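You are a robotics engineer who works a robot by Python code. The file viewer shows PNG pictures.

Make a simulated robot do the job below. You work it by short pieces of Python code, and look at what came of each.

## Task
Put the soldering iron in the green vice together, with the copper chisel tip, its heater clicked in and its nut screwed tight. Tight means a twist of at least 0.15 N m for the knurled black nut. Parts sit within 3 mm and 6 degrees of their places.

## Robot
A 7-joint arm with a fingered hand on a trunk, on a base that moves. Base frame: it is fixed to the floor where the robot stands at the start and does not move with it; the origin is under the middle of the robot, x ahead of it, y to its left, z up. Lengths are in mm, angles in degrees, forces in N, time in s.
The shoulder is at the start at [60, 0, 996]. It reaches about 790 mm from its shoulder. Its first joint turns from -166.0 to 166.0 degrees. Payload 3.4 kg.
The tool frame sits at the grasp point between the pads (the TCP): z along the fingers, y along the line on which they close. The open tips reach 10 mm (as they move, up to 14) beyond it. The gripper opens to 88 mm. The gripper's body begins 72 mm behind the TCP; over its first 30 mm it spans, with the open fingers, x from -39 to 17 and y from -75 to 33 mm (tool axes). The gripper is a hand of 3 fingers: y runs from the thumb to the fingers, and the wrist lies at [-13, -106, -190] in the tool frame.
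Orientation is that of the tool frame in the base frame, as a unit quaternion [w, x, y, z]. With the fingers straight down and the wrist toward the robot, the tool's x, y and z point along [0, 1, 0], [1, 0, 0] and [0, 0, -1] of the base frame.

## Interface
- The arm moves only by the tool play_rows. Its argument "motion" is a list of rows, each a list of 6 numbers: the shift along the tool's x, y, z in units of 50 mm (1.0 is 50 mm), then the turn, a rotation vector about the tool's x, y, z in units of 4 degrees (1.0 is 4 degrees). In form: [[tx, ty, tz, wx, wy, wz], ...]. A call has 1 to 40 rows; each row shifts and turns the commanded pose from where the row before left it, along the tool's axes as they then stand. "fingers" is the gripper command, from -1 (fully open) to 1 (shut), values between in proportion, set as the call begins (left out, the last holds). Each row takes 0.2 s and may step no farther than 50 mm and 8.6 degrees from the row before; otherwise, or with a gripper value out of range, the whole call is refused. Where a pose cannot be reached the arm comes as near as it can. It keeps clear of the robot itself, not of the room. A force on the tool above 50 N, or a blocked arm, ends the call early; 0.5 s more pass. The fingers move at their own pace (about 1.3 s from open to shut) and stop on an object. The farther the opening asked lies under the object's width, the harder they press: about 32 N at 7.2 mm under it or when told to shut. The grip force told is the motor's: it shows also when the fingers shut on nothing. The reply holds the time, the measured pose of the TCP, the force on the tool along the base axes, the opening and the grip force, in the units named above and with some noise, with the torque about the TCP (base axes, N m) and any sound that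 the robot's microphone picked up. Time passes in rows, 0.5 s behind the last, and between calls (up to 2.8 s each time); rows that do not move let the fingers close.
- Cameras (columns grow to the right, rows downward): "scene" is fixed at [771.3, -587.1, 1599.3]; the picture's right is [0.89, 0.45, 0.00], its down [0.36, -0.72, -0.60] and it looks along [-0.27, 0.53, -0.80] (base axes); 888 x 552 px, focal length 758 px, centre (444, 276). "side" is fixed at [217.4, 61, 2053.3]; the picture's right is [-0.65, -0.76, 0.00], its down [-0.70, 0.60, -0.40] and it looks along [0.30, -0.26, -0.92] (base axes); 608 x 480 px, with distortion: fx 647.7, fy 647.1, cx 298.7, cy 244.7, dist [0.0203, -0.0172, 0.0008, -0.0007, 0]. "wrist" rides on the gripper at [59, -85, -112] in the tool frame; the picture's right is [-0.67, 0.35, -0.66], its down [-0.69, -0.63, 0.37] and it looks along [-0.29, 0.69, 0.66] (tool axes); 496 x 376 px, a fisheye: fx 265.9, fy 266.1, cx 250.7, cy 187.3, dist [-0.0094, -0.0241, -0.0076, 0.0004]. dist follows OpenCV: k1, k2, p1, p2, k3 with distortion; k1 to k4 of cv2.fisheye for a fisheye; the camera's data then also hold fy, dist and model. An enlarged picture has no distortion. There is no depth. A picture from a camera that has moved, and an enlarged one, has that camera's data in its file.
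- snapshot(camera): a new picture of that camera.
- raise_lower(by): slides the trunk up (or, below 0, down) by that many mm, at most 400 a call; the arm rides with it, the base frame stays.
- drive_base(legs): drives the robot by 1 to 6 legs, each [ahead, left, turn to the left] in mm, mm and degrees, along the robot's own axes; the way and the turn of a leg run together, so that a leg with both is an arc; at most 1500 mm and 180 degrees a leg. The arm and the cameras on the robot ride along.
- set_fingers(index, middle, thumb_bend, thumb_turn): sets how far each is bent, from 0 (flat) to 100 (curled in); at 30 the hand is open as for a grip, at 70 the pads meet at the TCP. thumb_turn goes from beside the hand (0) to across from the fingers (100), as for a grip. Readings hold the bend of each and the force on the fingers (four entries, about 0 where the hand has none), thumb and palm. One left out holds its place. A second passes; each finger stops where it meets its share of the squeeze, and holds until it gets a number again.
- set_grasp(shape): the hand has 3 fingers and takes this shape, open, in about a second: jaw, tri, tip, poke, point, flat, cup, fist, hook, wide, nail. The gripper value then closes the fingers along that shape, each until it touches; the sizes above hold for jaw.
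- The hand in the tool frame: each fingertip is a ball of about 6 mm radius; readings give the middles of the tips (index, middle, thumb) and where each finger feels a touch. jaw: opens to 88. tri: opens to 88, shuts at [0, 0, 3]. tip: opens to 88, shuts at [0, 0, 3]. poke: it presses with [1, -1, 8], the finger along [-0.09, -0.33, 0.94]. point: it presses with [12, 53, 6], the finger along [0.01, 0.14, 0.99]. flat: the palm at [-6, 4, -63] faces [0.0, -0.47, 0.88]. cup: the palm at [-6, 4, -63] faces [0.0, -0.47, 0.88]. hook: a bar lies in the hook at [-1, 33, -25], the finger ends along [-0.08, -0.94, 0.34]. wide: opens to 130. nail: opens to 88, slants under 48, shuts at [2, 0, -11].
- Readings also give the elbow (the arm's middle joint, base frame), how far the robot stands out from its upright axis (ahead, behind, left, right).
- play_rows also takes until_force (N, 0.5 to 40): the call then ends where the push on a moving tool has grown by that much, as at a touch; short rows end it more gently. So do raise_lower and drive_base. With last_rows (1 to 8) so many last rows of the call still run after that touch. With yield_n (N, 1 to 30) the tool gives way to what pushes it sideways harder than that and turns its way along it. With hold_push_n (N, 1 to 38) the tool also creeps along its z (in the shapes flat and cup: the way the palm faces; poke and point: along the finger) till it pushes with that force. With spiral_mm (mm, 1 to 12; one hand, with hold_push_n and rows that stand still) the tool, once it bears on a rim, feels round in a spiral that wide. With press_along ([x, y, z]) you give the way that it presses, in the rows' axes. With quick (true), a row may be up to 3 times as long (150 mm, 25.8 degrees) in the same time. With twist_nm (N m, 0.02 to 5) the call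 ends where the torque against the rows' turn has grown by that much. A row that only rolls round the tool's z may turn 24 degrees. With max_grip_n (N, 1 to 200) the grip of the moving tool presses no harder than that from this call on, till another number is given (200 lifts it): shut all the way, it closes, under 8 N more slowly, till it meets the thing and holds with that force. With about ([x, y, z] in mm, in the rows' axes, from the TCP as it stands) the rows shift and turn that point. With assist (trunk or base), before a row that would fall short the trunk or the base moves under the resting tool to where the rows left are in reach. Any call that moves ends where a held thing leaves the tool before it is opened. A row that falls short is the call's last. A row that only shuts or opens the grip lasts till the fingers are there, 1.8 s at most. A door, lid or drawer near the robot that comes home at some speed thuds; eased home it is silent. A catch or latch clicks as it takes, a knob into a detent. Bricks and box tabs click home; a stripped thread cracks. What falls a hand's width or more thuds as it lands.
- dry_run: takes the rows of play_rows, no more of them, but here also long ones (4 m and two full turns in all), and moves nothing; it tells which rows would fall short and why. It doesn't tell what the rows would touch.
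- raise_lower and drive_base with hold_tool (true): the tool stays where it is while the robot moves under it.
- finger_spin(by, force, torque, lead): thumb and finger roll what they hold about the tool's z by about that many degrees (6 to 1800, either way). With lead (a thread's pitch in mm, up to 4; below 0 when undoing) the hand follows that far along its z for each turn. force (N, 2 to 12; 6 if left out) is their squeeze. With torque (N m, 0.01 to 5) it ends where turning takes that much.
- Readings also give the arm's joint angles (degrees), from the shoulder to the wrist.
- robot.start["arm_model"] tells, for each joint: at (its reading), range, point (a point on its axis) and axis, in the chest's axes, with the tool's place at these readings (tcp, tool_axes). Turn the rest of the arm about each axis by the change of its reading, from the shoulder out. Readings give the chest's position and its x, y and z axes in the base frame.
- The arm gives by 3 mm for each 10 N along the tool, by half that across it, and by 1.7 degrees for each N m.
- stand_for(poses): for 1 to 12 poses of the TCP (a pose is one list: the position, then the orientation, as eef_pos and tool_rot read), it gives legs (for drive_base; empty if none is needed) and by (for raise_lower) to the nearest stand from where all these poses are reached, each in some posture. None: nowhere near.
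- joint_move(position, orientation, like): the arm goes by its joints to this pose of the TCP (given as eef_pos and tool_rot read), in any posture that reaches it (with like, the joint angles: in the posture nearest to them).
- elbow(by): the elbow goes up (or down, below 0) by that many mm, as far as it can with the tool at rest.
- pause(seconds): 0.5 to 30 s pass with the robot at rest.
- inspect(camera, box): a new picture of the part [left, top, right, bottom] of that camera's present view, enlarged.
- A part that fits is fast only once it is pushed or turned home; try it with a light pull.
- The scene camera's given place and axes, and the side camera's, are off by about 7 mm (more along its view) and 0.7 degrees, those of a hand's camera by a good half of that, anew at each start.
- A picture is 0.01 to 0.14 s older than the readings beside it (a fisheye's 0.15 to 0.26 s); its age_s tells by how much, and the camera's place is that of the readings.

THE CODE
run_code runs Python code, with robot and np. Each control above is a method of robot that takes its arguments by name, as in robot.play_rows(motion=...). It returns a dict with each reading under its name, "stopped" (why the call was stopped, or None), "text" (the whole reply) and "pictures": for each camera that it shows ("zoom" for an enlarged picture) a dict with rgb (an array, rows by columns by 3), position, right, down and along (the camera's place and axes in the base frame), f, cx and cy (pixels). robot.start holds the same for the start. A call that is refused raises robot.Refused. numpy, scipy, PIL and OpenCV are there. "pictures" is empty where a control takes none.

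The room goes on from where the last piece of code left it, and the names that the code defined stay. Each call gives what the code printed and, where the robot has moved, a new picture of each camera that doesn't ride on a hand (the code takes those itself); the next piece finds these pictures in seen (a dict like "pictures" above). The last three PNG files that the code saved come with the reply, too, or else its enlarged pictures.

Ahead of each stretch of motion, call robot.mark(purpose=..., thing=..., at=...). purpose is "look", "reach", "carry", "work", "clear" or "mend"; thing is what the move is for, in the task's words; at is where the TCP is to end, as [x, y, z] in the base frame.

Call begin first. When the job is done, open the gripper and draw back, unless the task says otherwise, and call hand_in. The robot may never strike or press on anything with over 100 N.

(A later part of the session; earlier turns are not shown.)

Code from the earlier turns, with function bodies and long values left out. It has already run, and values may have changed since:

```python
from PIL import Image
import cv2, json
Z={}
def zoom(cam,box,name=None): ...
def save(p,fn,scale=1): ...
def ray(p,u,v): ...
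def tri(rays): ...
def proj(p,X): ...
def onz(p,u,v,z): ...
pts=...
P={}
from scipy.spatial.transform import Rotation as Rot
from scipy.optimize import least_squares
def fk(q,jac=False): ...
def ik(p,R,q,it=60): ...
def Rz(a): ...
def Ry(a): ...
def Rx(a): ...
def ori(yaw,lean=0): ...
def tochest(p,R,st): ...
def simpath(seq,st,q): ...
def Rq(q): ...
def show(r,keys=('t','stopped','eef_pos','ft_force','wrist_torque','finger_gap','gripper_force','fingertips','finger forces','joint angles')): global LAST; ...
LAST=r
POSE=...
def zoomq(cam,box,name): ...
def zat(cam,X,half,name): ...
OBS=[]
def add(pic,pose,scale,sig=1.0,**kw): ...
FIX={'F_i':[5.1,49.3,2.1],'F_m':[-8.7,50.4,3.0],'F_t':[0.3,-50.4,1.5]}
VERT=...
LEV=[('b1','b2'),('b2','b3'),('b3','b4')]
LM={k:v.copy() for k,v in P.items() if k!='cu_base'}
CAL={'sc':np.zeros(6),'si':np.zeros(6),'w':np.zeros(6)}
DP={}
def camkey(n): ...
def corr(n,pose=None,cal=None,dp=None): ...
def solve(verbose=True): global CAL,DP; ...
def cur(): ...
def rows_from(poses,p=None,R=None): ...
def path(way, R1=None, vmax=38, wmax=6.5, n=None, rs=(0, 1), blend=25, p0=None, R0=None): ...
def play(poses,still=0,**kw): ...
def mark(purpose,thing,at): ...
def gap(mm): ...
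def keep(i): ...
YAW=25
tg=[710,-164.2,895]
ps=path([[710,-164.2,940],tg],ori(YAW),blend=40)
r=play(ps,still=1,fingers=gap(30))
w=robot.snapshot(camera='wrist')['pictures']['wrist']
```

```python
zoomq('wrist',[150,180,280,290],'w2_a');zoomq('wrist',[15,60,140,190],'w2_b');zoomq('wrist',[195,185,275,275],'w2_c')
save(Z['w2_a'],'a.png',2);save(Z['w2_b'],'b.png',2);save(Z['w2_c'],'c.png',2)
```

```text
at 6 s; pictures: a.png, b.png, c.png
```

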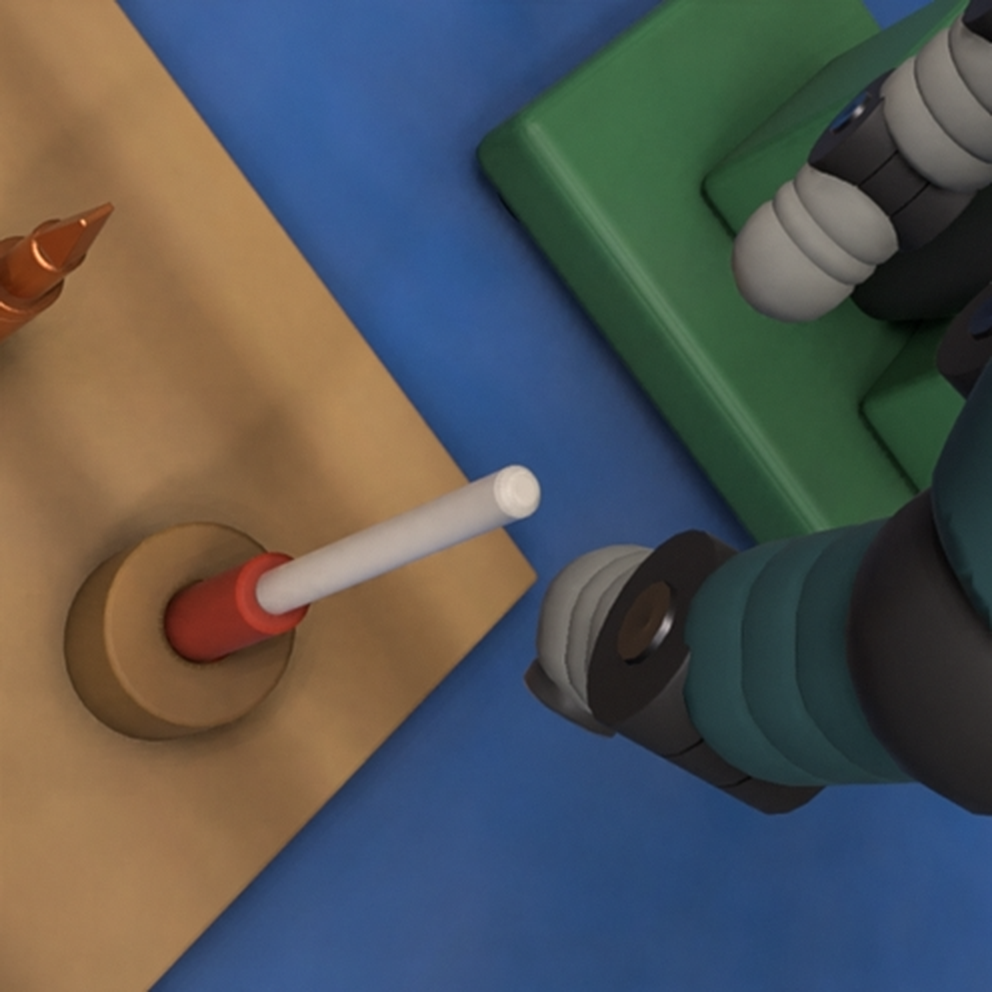

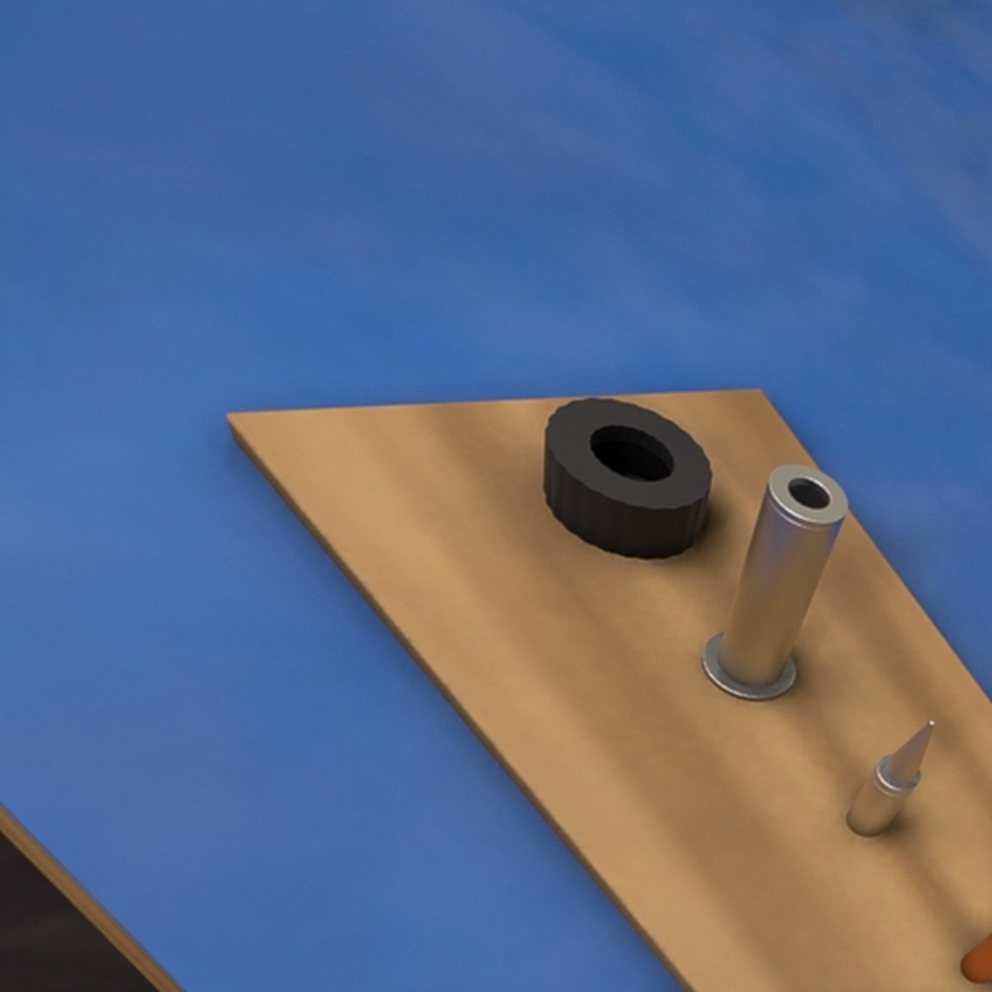

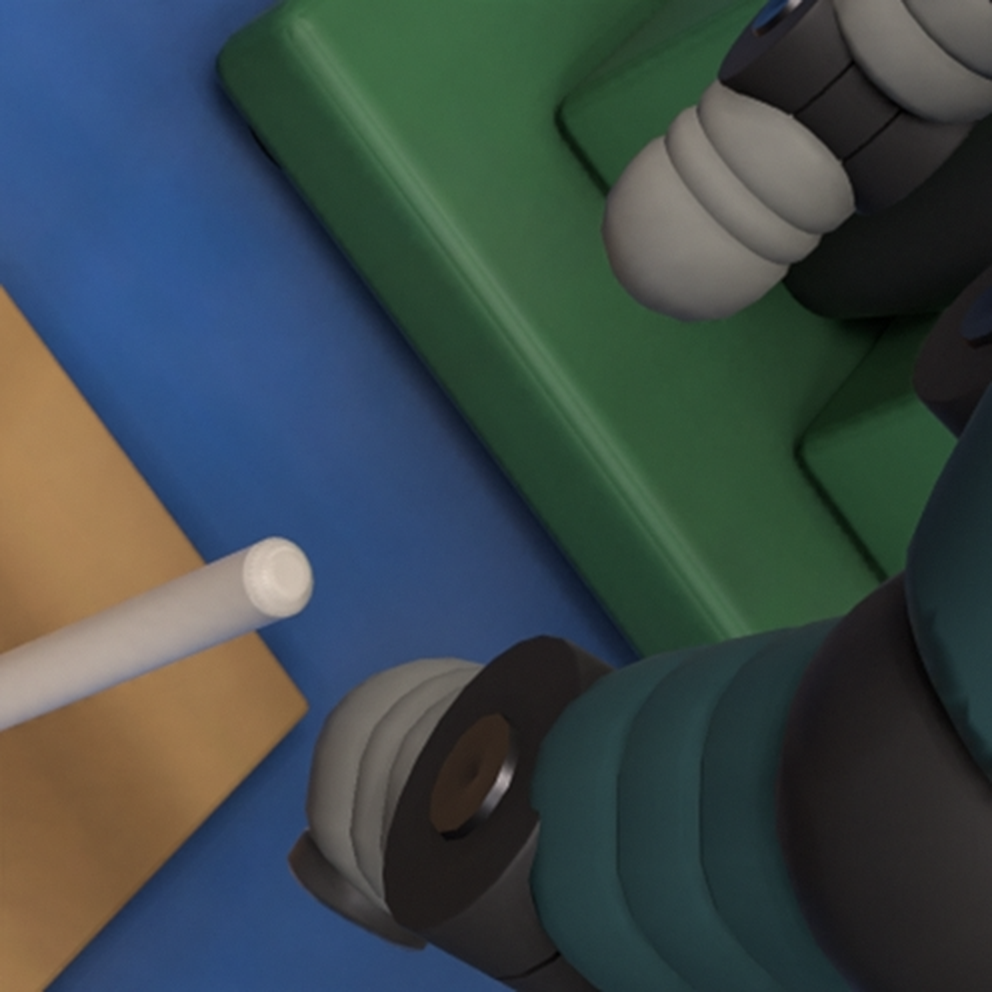

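```python
FIX.update(F_i2=[0.2,19.7,2.7],F_t2=[-0.6,-22.8,2.6])
add('w2_a','2',2,1.0,heater_top=(519,490),red_top=(277,593),holder_top=(200,625),b4=(537,577),cu_top=(111,205))
add('w2_b','2',2,1.0,nut_top=(631,452),sleeve_top=(809,492),flange=(749,664),st_top=(932,722),b1=(760,389),b2=(229,413))
add('w2_c','2',2,1.2,heater_top=(281,575),b4=(308,708))
add('w2_c','2',2,3,F_i2=(694,230));add('w2_c','2',2,6,F_t2=(424,776))
add('sc_h2','2',1.3,1.0,T_s1=(648,59),T_s2=(665,239),heater_top=(507,584))
add('sc_h2','2',1.3,3.5,F_i2=(683,502),F_t2=(378,497))
add('si_h2','2',1.6,1.0,T_s1=(369,274),T_s2=(433,173),heater_top=(446,531))
add('si_h2','2',1.6,2,F_i2=(350,438),F_t2=(525,513))
solve()
def cz(n,po=None): return corr(n,po,None,DP.get(po))
def totool(X,po): return POSE[po][1].T@(X-POSE[po][0])
o,d=ray(cz('sc_h2'),592/1.3,487/1.3);o=totool(o,'2');d=POSE['2'][1].T@d
for x in(-15,-17,-19):print('DIP cap',np.round(o+d*(x-o[0])/d[0],1))
o,d=ray(cz('si_h2'),410/1.6,392/1.6);o=totool(o,'2');d=POSE['2'][1].T@d
for x in(-3,-1,1):print('DIP cap in',np.round(o+d*(x-o[0])/d[0],1))
```

```text
rms 0.7251790392527259
sc [-3.31  2.99 10.01 -0.33 -0.12  0.59] [1.07 1.29 0.91 0.09 0.07 0.06]
si [ 0.71 -0.17  0.09 -0.04 -0.27 -0.71] [1.75 2.09 1.49 0.1  0.09 0.08]
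w [-1.54  1.73 -5.94 -0.67  0.4   0.32] [0.36 0.4  0.59 0.08 0.08 0.09]
pose 0 [-0.21 -0.13 -0.14 -0.09  0.06 -0.06]
pose 1 [ 0.4   0.42  0.28  0.07 -0.03 -0.03]
pose 2 [-0.13 -0.22 -0.1   0.02 -0.01  0.06]
T_s1 [  4.5  -0.4 -96.4] [0.4 0.4 0.6]
T_s2 [-20.5  -0.6 -95. ] [0.4 0.4 0.6]
T_s3 [ -20.6  -26.4 -111.6] [0.5 0.5 0.8]
T_s4 [   4.1  -28.3 -108.9] [0.4 0.4 0.6]
b1 [722.1  52.7 787. ] [0.6 0.6 0.7]
b2 [624.6  35.1 787. ] [0.6 0.6 0.7]
b3 [ 666.6 -201.   787. ] [0.5 0.4 0.7]
b4 [ 764.7 -183.4  787. ] [0.6 0.5 0.7]
cu_shoulder [ 702.7 -118.5  815.8] [0.5 0.5 0.7]
cu_top [ 702.7 -118.5  836.7] [0.5 0.4 0.6]
flange [686.5 -29.8 789.5] [0.5 0.5 0.7]
handle_top [ 847.4 -171.6  911.2] [0.5 0.5 0.6]
heater_top [ 710.4 -162.7  867. ] [0.4 0.4 0.5]
holder_top [ 710.3 -162.9  799.4] [0.5 0.4 0.7]
nut_top [678.4  14.6 807.2] [0.5 0.6 0.7]
red_top [ 710.3 -163.   818.5] [0.5 0.4 0.6]
sleeve_top [686.5 -29.8 853.7] [0.5 0.5 0.6]
st_top [694.4 -74.2 840.1] [0.5 0.5 0.6]
  out ('w0_b', '0', 'b3') [4.  0.2]
  out ('w2_a', '2', 'cu_top') [-3.8  2.9]
DIP cap [-15.    1.  -25.9]
DIP cap [-17.    0.3 -29.4]
DIP cap [-19.   -0.4 -32.8]
DIP cap in [ -3.    2.7 -26.8]
DIP cap in [ -1.    1.  -32.2]
DIP cap in [  1.   -0.8 -37.6]
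at 6 s; pictures: none, as the robot has not moved
```

```python
mark('reach','heater',[710.8,-162.4,853])
r=play(path([[710.8,-162.4,875],[710.8,-162.4,853]],ori(YAW),n=5,blend=8),still=1,fingers=gap(18))
keep('3')
zoomq('wrist',[195,185,275,275],'w3_c');save(Z['w3_c'],'a.png',1.5)
zoomq('scene',[500,330,648,422],'sc_h3');save(Z['sc_h3'],'b.png',1.3)
print(np.round(totool(LM['heater_top'],'3'),1))
```

```text
{'t': 7.6, 'stopped': None, 'eef_pos': [709.8, -163.8, 851.7], 'ft_force': [-0.3, 0.5, 0.1], 'wrist_torque': [-0.01, -0.01, 0.02], 'finger_gap': 19.2, 'gripper_force': 0.0, 'fingertips': [[1.1, 14.7, 2.9], [-6.9, -2.9, -40.4], [0.8, -16.4, 2.0]], 'finger forces': [0.0, 0.0, 0.1, 0.0, 0.0, 0.0], 'joint angles': [38.8, 11.1, 4.4, 125.6, 59.1, 29.7, -96.6]}
  rot vs down (deg): [24.81  0.07 -0.32]
  | joints allow a turn about the tool's z of: [20.0, -170.0]
[  0.7   1.  -15.3]
at 8 s; pictures: scene, side, a.png, b.png
```

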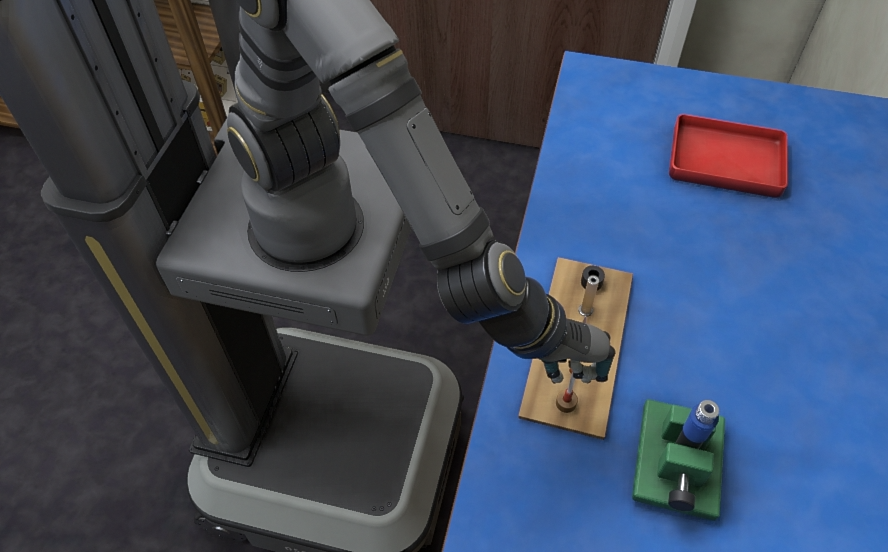

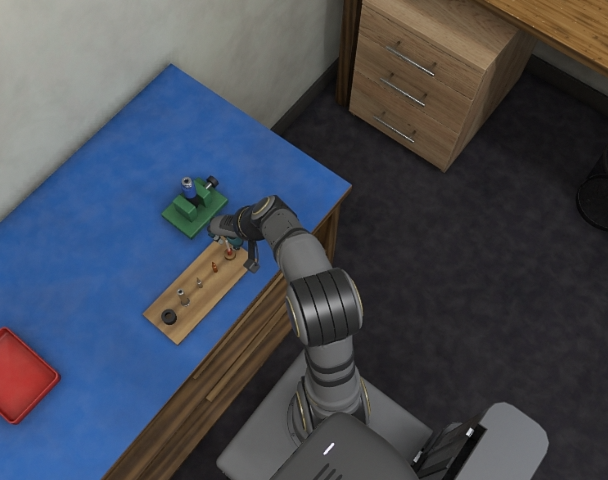

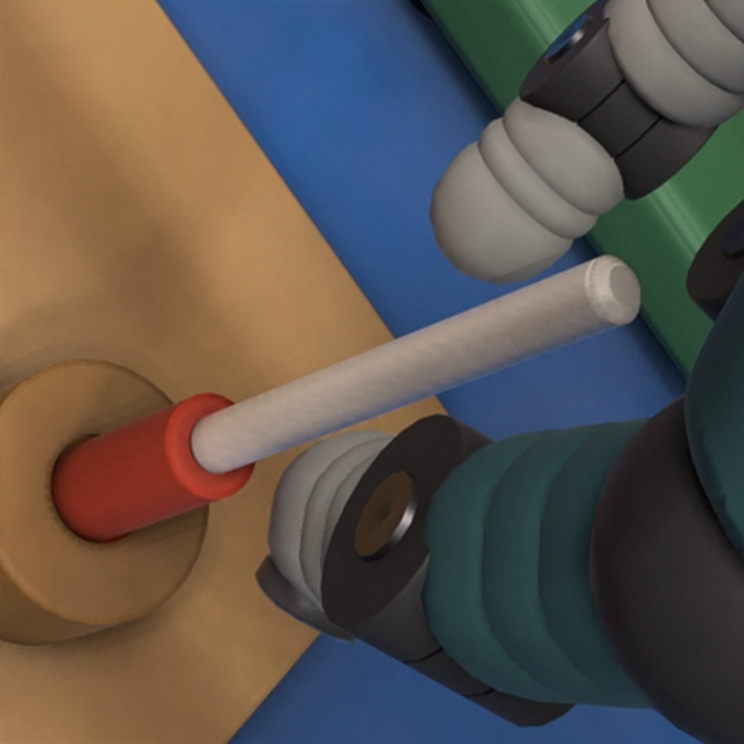

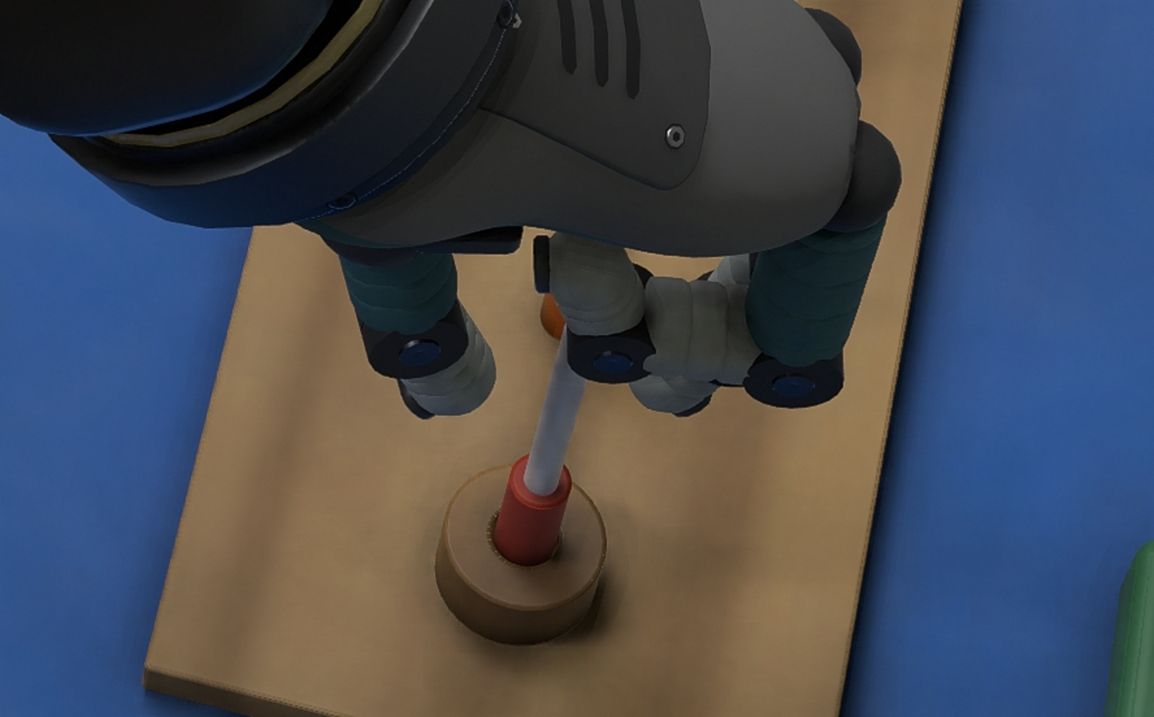

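```python
r=robot.play_rows(motion=[[0,1.2/50,0,0,0,0]]+[[0]*6]*3,fingers=1);show(r)
keep('4')
zoomq('wrist',[175,185,275,285],'w4_c');save(Z['w4_c'],'a.png',1.5)
zoomq('scene',[500,330,648,422],'sc_h4');save(Z['sc_h4'],'b.png',1.3)
```

```text
{'t': 9.4, 'stopped': None, 'eef_pos': [710.1, -163.3, 851.4], 'ft_force': [-1.0, -0.2, -0.7], 'wrist_torque': [0.0, 0.02, -0.03], 'finger_gap': 3.0, 'gripper_force': 0.0, 'fingertips': [[4.0, -12.4, -5.8], [-6.9, -2.8, -42.5], [-4.9, 9.5, -4.9]], 'finger forces': [0.1, 0.0, 0.0, 0.0, 0.0, 0.0], 'joint angles': [38.7, 11.1, 4.5, 125.6, 59.2, 29.5, -96.6]}
  rot vs down (deg): [24.81  0.07 -0.32]
  | mean force: [-0.11, -0.19, 0.09]
  | joints allow a turn about the tool's z of: [20.0, -170.0]
at 10 s; pictures: scene, side, a.png, b.png
```

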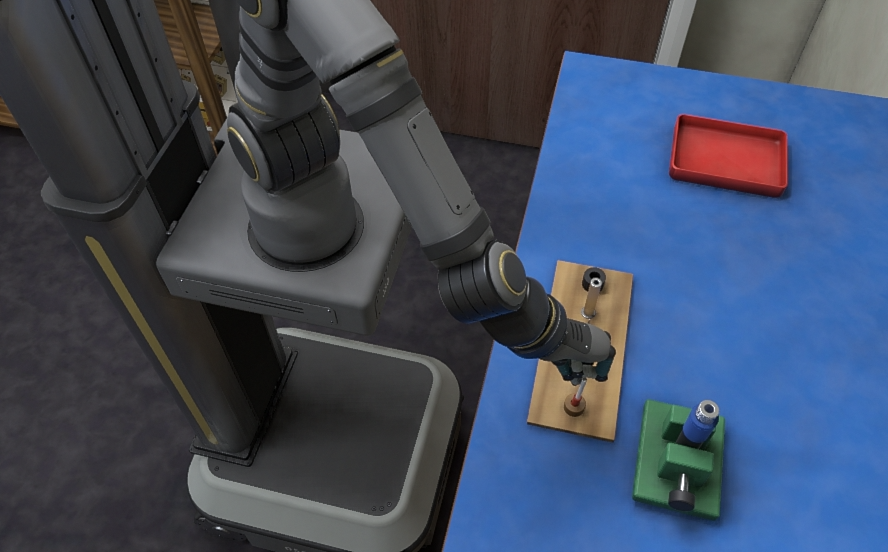

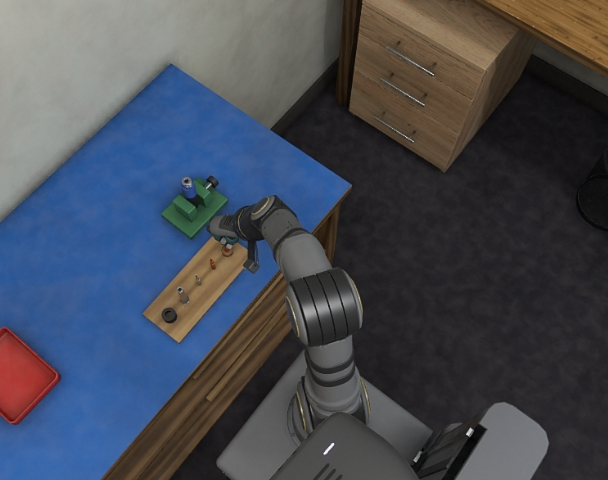

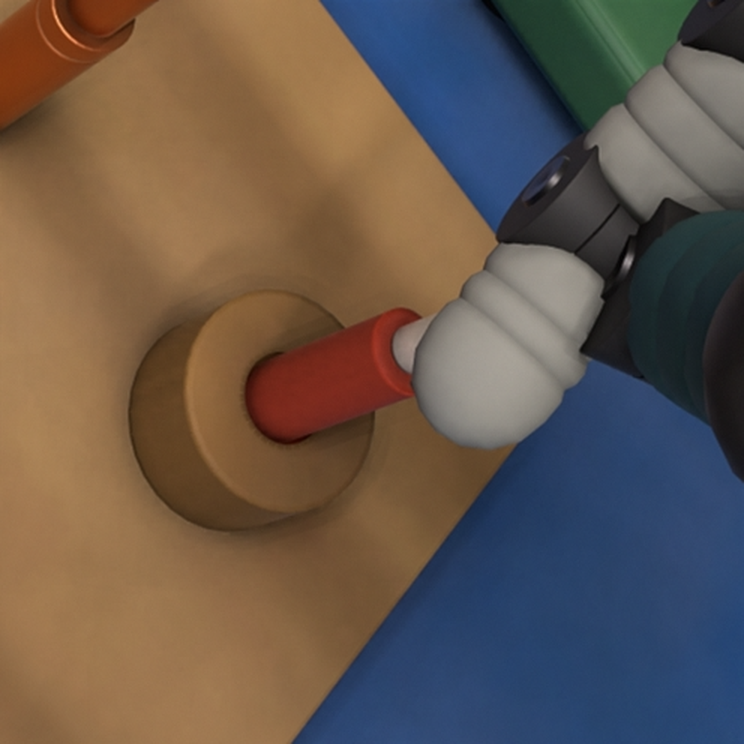

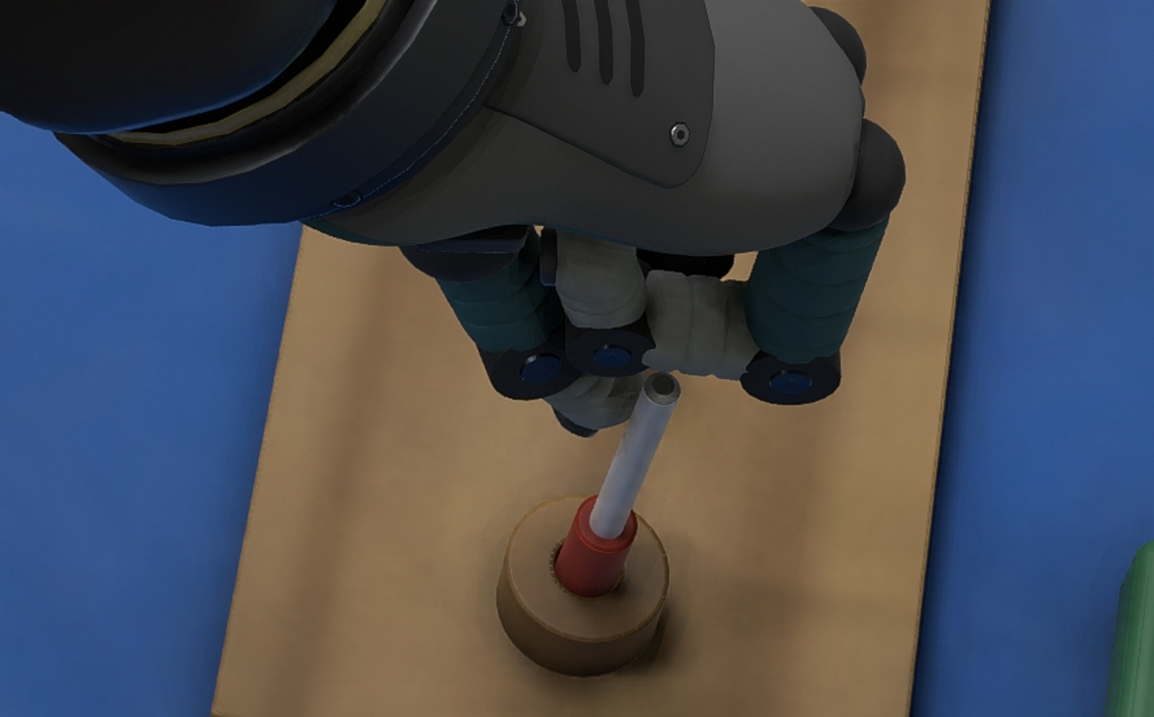

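```python
print(LAST['text'])
zoomq('side',[180,195,281,275],'si_h4');save(Z['si_h4'],'a.png',1.6)
zoomq('side',[130,250,240,345],'si_b4');save(Z['si_b4'],'b.png',1.6)
w=robot.snapshot(camera='wrist')['pictures']['wrist'];Z['w4']=w;save(w,'c.png',2)
X=onz(cz('sc_h4'),662/1.3,387/1.3,866.8);print(X,totool(X,'4'))
X=onz(cz('sc_h4'),583/1.3,567/1.3,799.4);print(X,totool(X,'4'))
```

```text
t: 9.4
eef_pos: [710.1, -163.3, 851.4]
tool_rot: [0.002, 0.539, 0.843, -0.002]
ft_force: [-1.0, -0.2, -0.7]
mean force: [-0.11, -0.19, 0.09]
wrist_torque: [0.0, 0.02, -0.03]
finger_gap: 3.0
gripper_force: 0.0
shape: tip
bend: [78.0, 96.0, 77.0, 100.0]
finger forces: [0.1, 0.0, 0.0, 0.0, 0.0, 0.0]
fingertips: [[4.0, -12.4, -5.8], [-6.9, -2.8, -42.5], [-4.9, 9.5, -4.9]]
joint angles: [38.7, 11.1, 4.5, 125.6, 59.2, 29.5, -96.6]
elbow: [398.2, -131.7, 1243.5]
joints allow a turn about the tool's z of: [20.0, -170.0]
trunk travel left (down, up): [-469.0, 121.0]
robot x, y, heading: [260.5, -106.7, 12.4]
stands out: [464.0, 272.0, 281.0, 266.0]
chest position: [262.7, -108.8, 995.0]
chest axes: [[0.9766, 0.2149, 0.0005], [-0.2149, 0.9766, -0.0002], [-0.0005, 0.0001, 1.0]]
[ 724.06665067 -169.01525904  866.8       ] [-11.13351572  10.26040788 -15.35123365]
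[ 719.88759974 -163.56971058  799.4       ] [-4.06489866  8.83411117 52.0125459 ]
at 10 s; pictures: a.png, b.png, c.png
```

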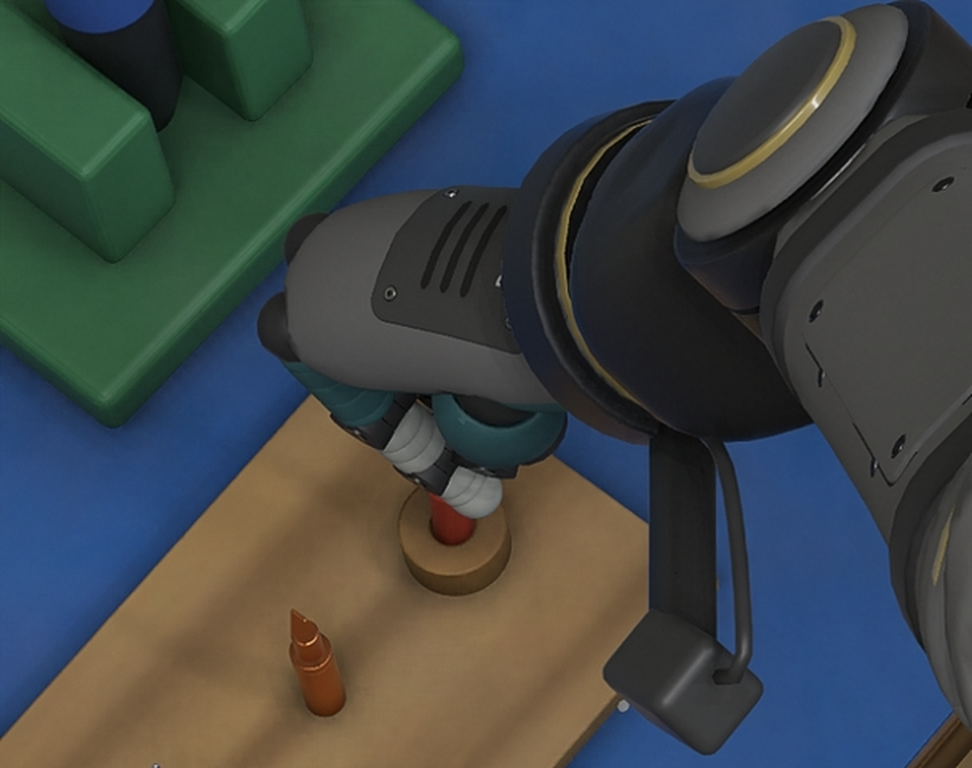

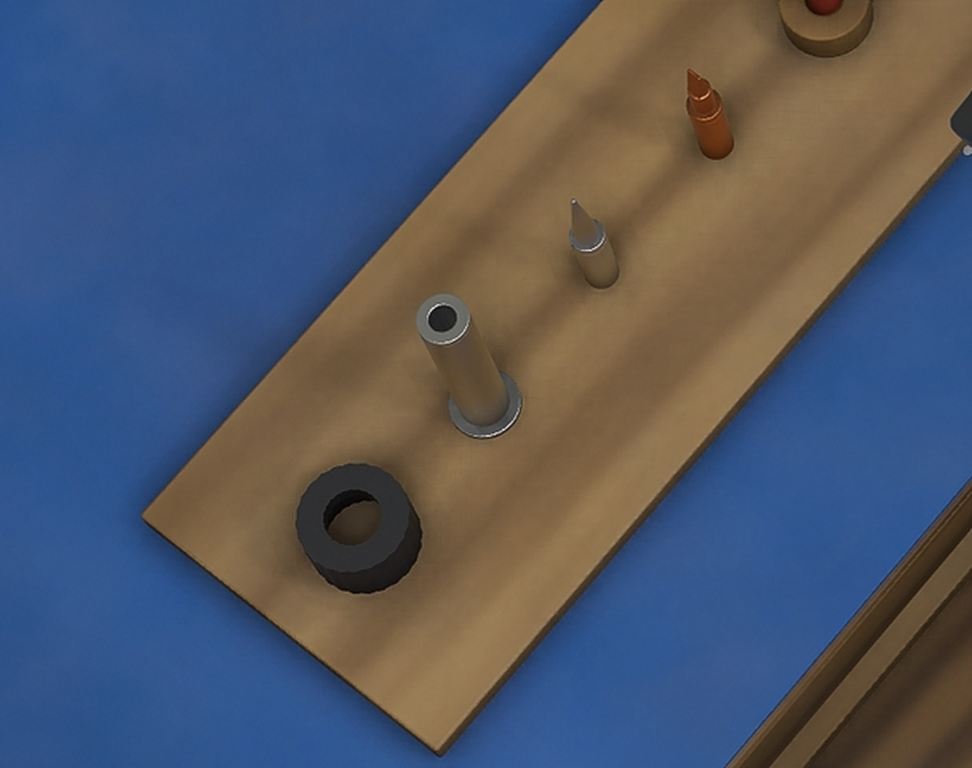

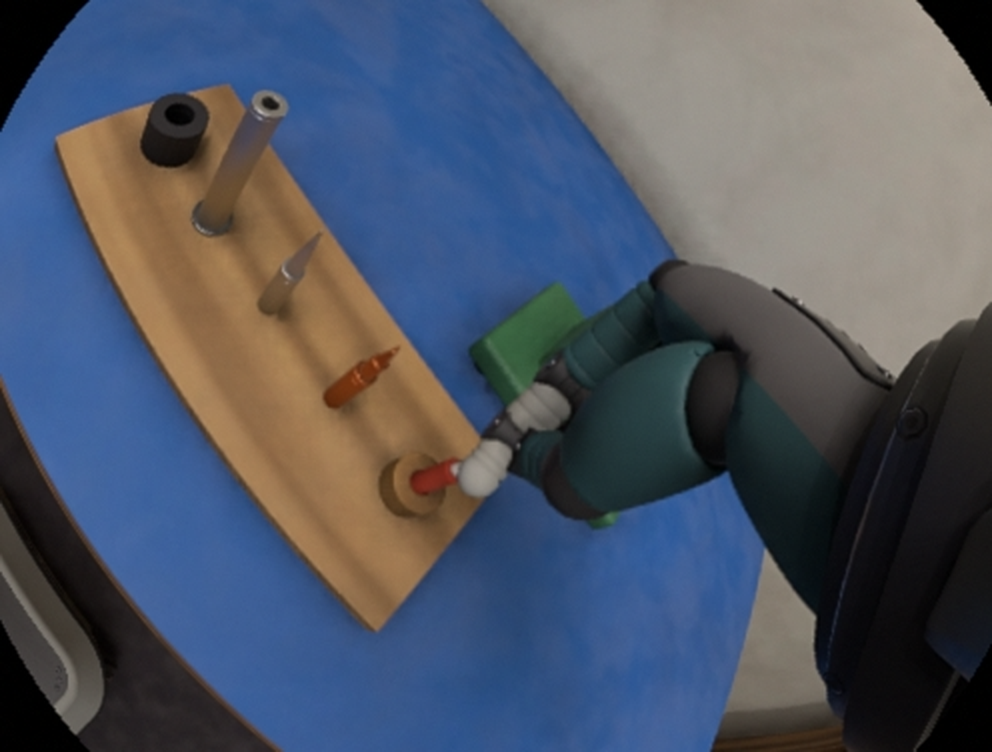

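```python
zoomq('wrist',[190,205,255,270],'w4_d');save(Z['w4_d'],'a.png',1.5)
zoomq('scene',[550,365,610,425],'sc_h4d');save(Z['sc_h4d'],'b.png',1.3)
def draw(n,po,circles,fn,scale=1.5,pts_=()):
    im=np.array(Image.fromarray(Z[n]['rgb']).resize((int(Z[n]['rgb'].shape[1]*scale),int(Z[n]['rgb'].shape[0]*scale)),Image.LANCZOS));c=cz(n,po)
    for C in circles:
        X,rad=C[:2];ax=np.array(C[2] if len(C)>2 else [0,0,1.]);ax=ax/np.linalg.norm(ax);e1=np.cross(ax,[0,1,0]);e1/=np.linalg.norm(e1);e2=np.cross(ax,e1)
        for t in np.linspace(0,2*np.pi,48,endpoint=False):
            u=proj(c,np.array(X)+rad*(np.cos(t)*e1+np.sin(t)*e2))*scale-0.5
            cv2.circle(im,(int(round(u[0])),int(round(u[1]))),1,(0,255,0),-1)
    for X in pts_:
        u=proj(c,X)*scale-0.5;cv2.drawMarker(im,(int(round(u[0])),int(round(u[1]))),(255,0,255),cv2.MARKER_CROSS,10)
    Image.fromarray(im).save(fn)
def T(*obs):
    X,e=tri([ray(cz(n,po),u/s,v/s) for n,po,s,u,v in obs]);print(np.round(X,1),np.round(e,2));return X
Xr=T(('sc_h4',None,1.3,607,523),('w4_c','4',1.5,410,352))
Xh=T(('sc_h4',None,1.3,586,568),('w4_c','4',1.5,279,402),('si_h4',None,1.6,455,531))
o,d=ray(cz('sc_h4'),662/1.3,387/1.3)
for z in(865,867,869,871,873,875):
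    X=o+d*(z-o[2])/d[2];print(np.round(X,1),round(np.linalg.norm(X-Xr),1),np.round(totool(X,'4'),1))
```

```text
[ 722.6 -166.2  822. ] [1.39 1.39]
[ 720.2 -164.   800.9] [0.39 1.59 1.81]
[ 724. -168.  865.] 43.1 [-10.1  10.6 -13.6]
[ 724.1 -169.1  867. ] 45.2 [-11.2  10.2 -15.6]
[ 724.2 -170.3  869. ] 47.2 [-12.4   9.8 -17.5]
[ 724.3 -171.4  871. ] 49.4 [-13.5   9.5 -19.5]
[ 724.4 -172.6  873. ] 51.5 [-14.6   9.1 -21.5]
[ 724.6 -173.7  875. ] 53.6 [-15.7   8.7 -23.5]
at 10 s; pictures: a.png, b.png
```

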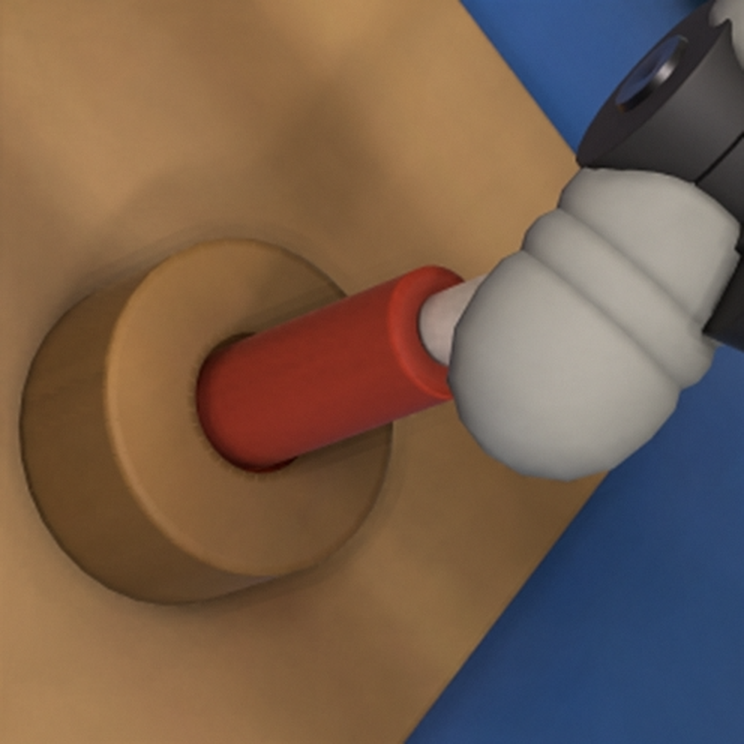

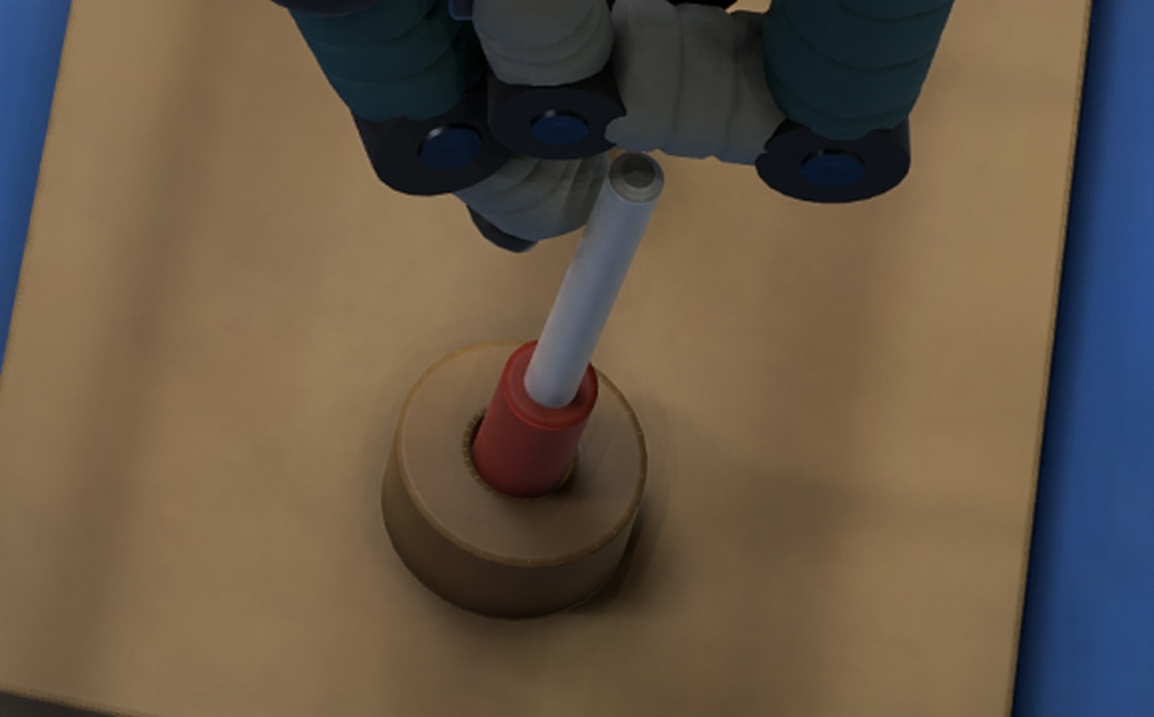

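```python
mark('mend','heater',[716,-163.5,890])
p,R=cur()
rows=[[0]*6]*2+rows_from(path([[710.1,-163.3,882],[716,-163.5,890]],n=4,blend=6))
r=robot.play_rows(motion=rows,fingers=gap(34));show(r)
keep('5')
zoomq('scene',[510,345,658,437],'sc_h5');save(Z['sc_h5'],'b.png',1.3)
zoomq('wrist',[150,180,280,290],'w5_a');save(Z['w5_a'],'a.png',2)
```

```text
{'t': 12.4, 'stopped': None, 'eef_pos': [716.5, -162.6, 890.5], 'ft_force': [0.2, 0.8, -0.3], 'wrist_torque': [0.04, -0.03, 0.0], 'finger_gap': 34.6, 'gripper_force': 0.1, 'fingertips': [[0.6, 24.1, 2.6], [-6.6, -2.5, -40.4], [-0.9, -24.3, 1.4]], 'finger forces': [0.1, 0.1, 0.0, 0.0, 0.0, 0.0], 'joint angles': [36.9, 6.9, 2.9, 122.1, 49.8, 34.1, -84.9]}
  rot vs down (deg): [24.81  0.07 -0.32]
  | joints allow a turn about the tool's z of: [20.0, -170.0]
at 12 s; pictures: scene, side, b.png, a.png
```

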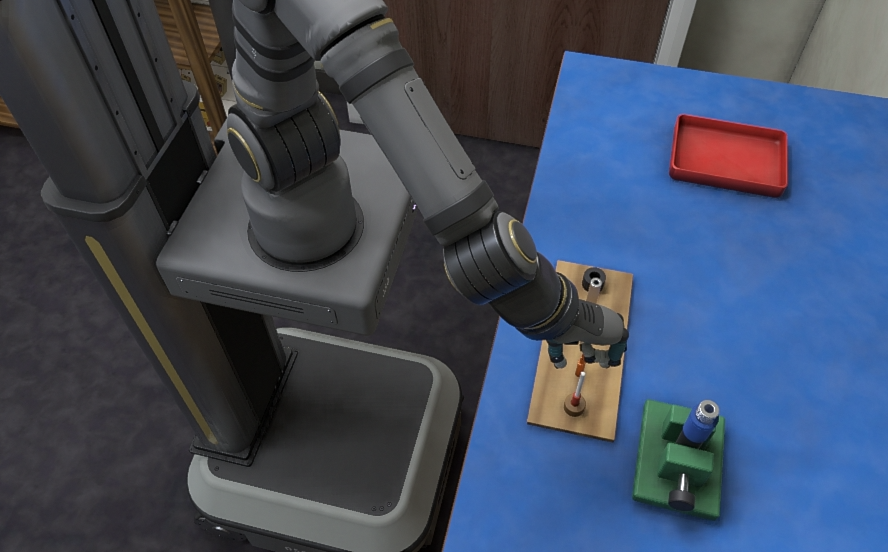

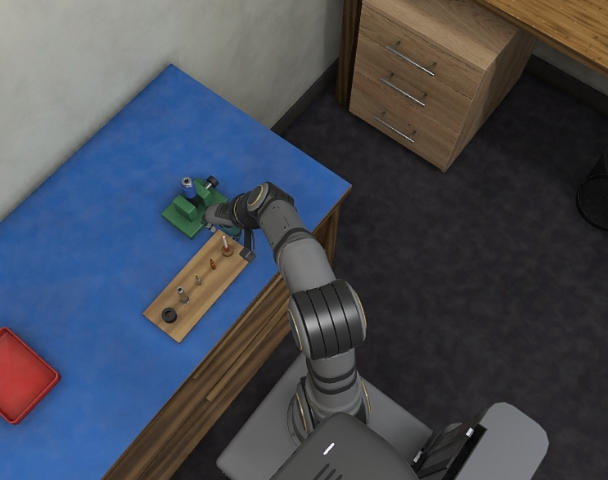

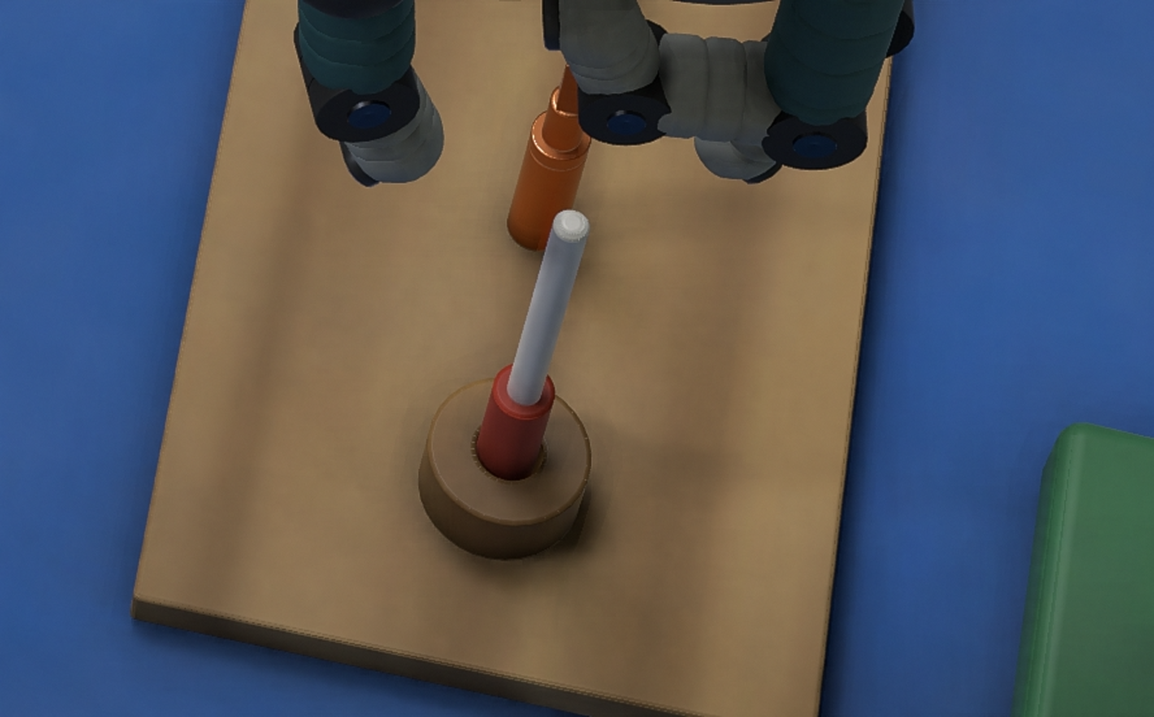

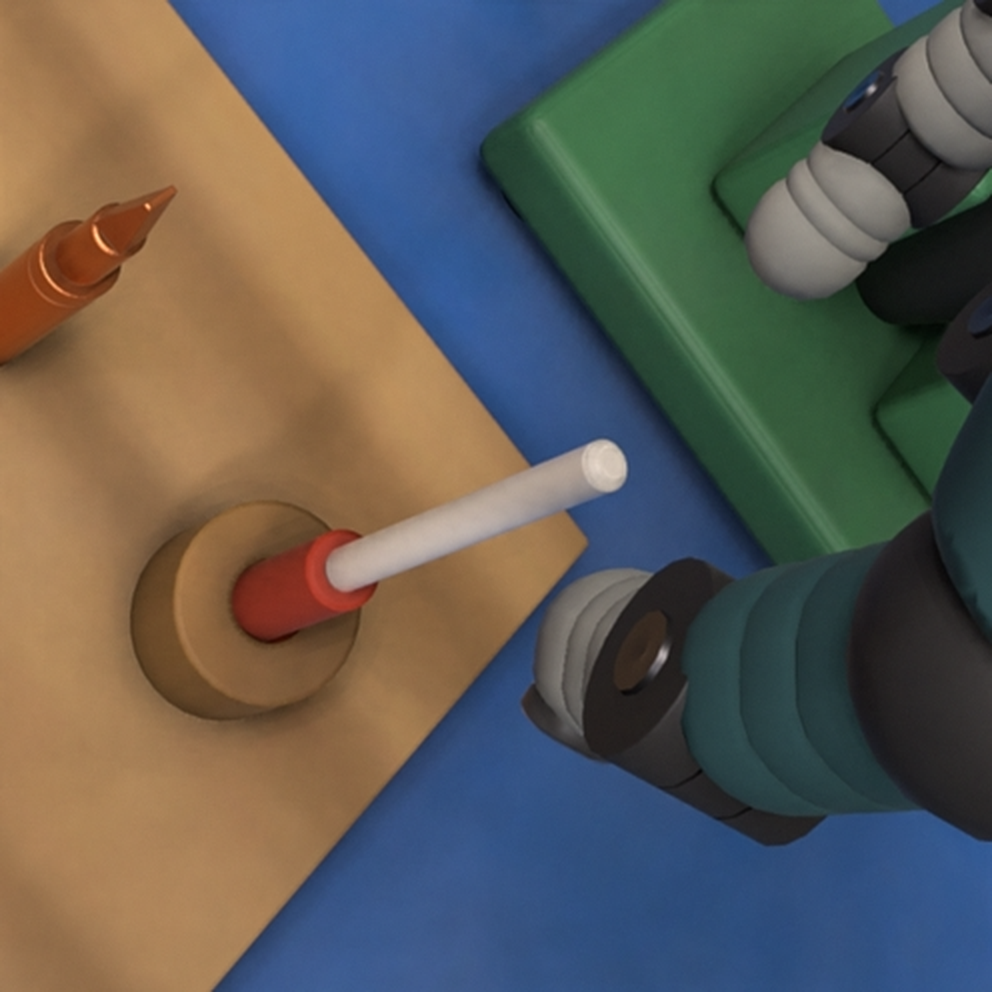

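```python
Xt=T(('sc_h5',None,1.3,572,224),('w5_a','5',2,606,464))
Xr=T(('sc_h5',None,1.3,523,388),('w5_a','5',2,347,570))
Xh=T(('sc_h5',None,1.3,508,450),('w5_a','5',2,268,603))
Xc=T(('sc_h5',None,1.3,560,137),('w5_a','5',2,82,260))
r=robot.set_grasp(shape='tri');show(r)
```

```text
[ 720.3 -164.4  869.3] [0.04 0.04]
[ 720.1 -164.8  821.4] [0.07 0.07]
[ 720.4 -165.   802.4] [0.03 0.03]
[ 710.5 -121.5  818.6] [0.21 0.21]
{'t': 13.3, 'stopped': None, 'eef_pos': [716.5, -162.6, 890.5], 'ft_force': [0.5, -0.3, -0.6], 'wrist_torque': [-0.03, 0.0, 0.05], 'finger_gap': 82.0, 'gripper_force': 0.0, 'fingertips': [[7.1, 48.3, 1.5], [-7.4, 45.1, 4.1], [0.0, -49.8, 2.0]], 'finger forces': [0.0, 0.1, 0.0, 0.1, 0.0, 0.0], 'joint angles': [37.0, 6.9, 2.9, 122.1, 49.9, 34.1, -85.0]}
  rot vs down (deg): [24.81  0.07 -0.32]
at 13 s; pictures: scene, side
```

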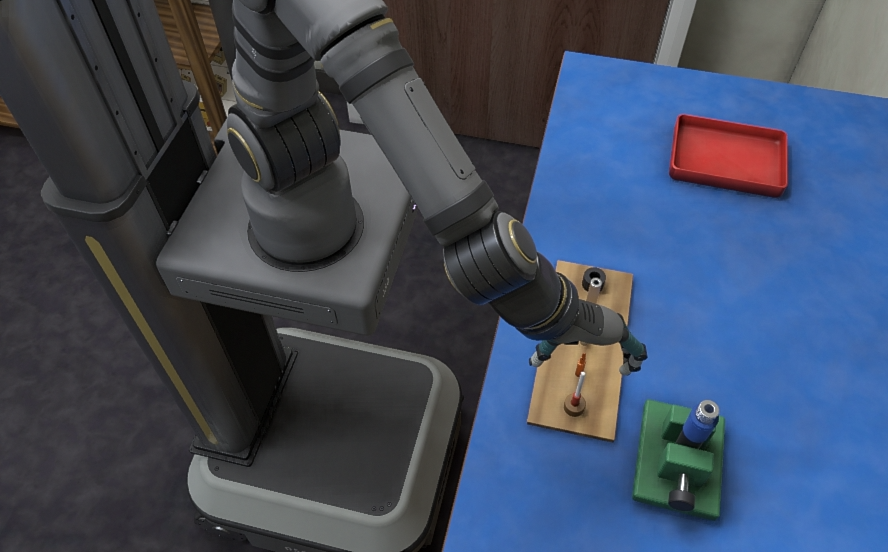

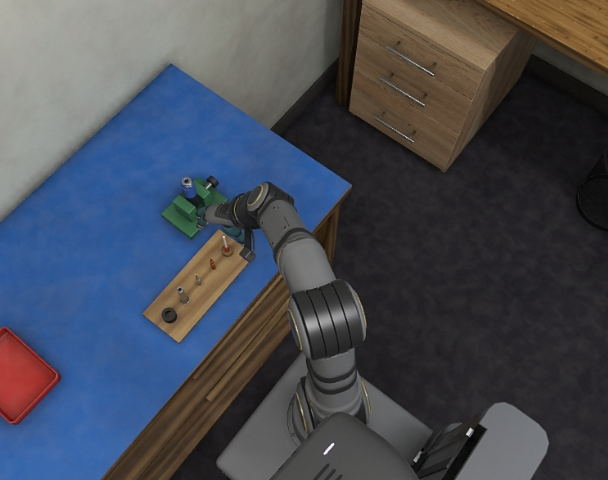

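```python
keep('6')
zoomq('wrist',[150,180,280,290],'w6_a');save(Z['w6_a'],'a.png',2);print(Z['w6_a']['position'],Z['w5_a']['position'],Z['w6_a']['age_s'])
zoomq('scene',[510,310,658,402],'sc_h6');save(Z['sc_h6'],'b.png',1.3)
zoomq('side',[170,190,271,270],'si_h6');save(Z['si_h6'],'c.png',1.6)
```

```text
[ 616.  -145.6 1002.4] [ 615.9 -145.6 1002.4] 0.189
at 13 s; pictures: a.png, b.png, c.png
```

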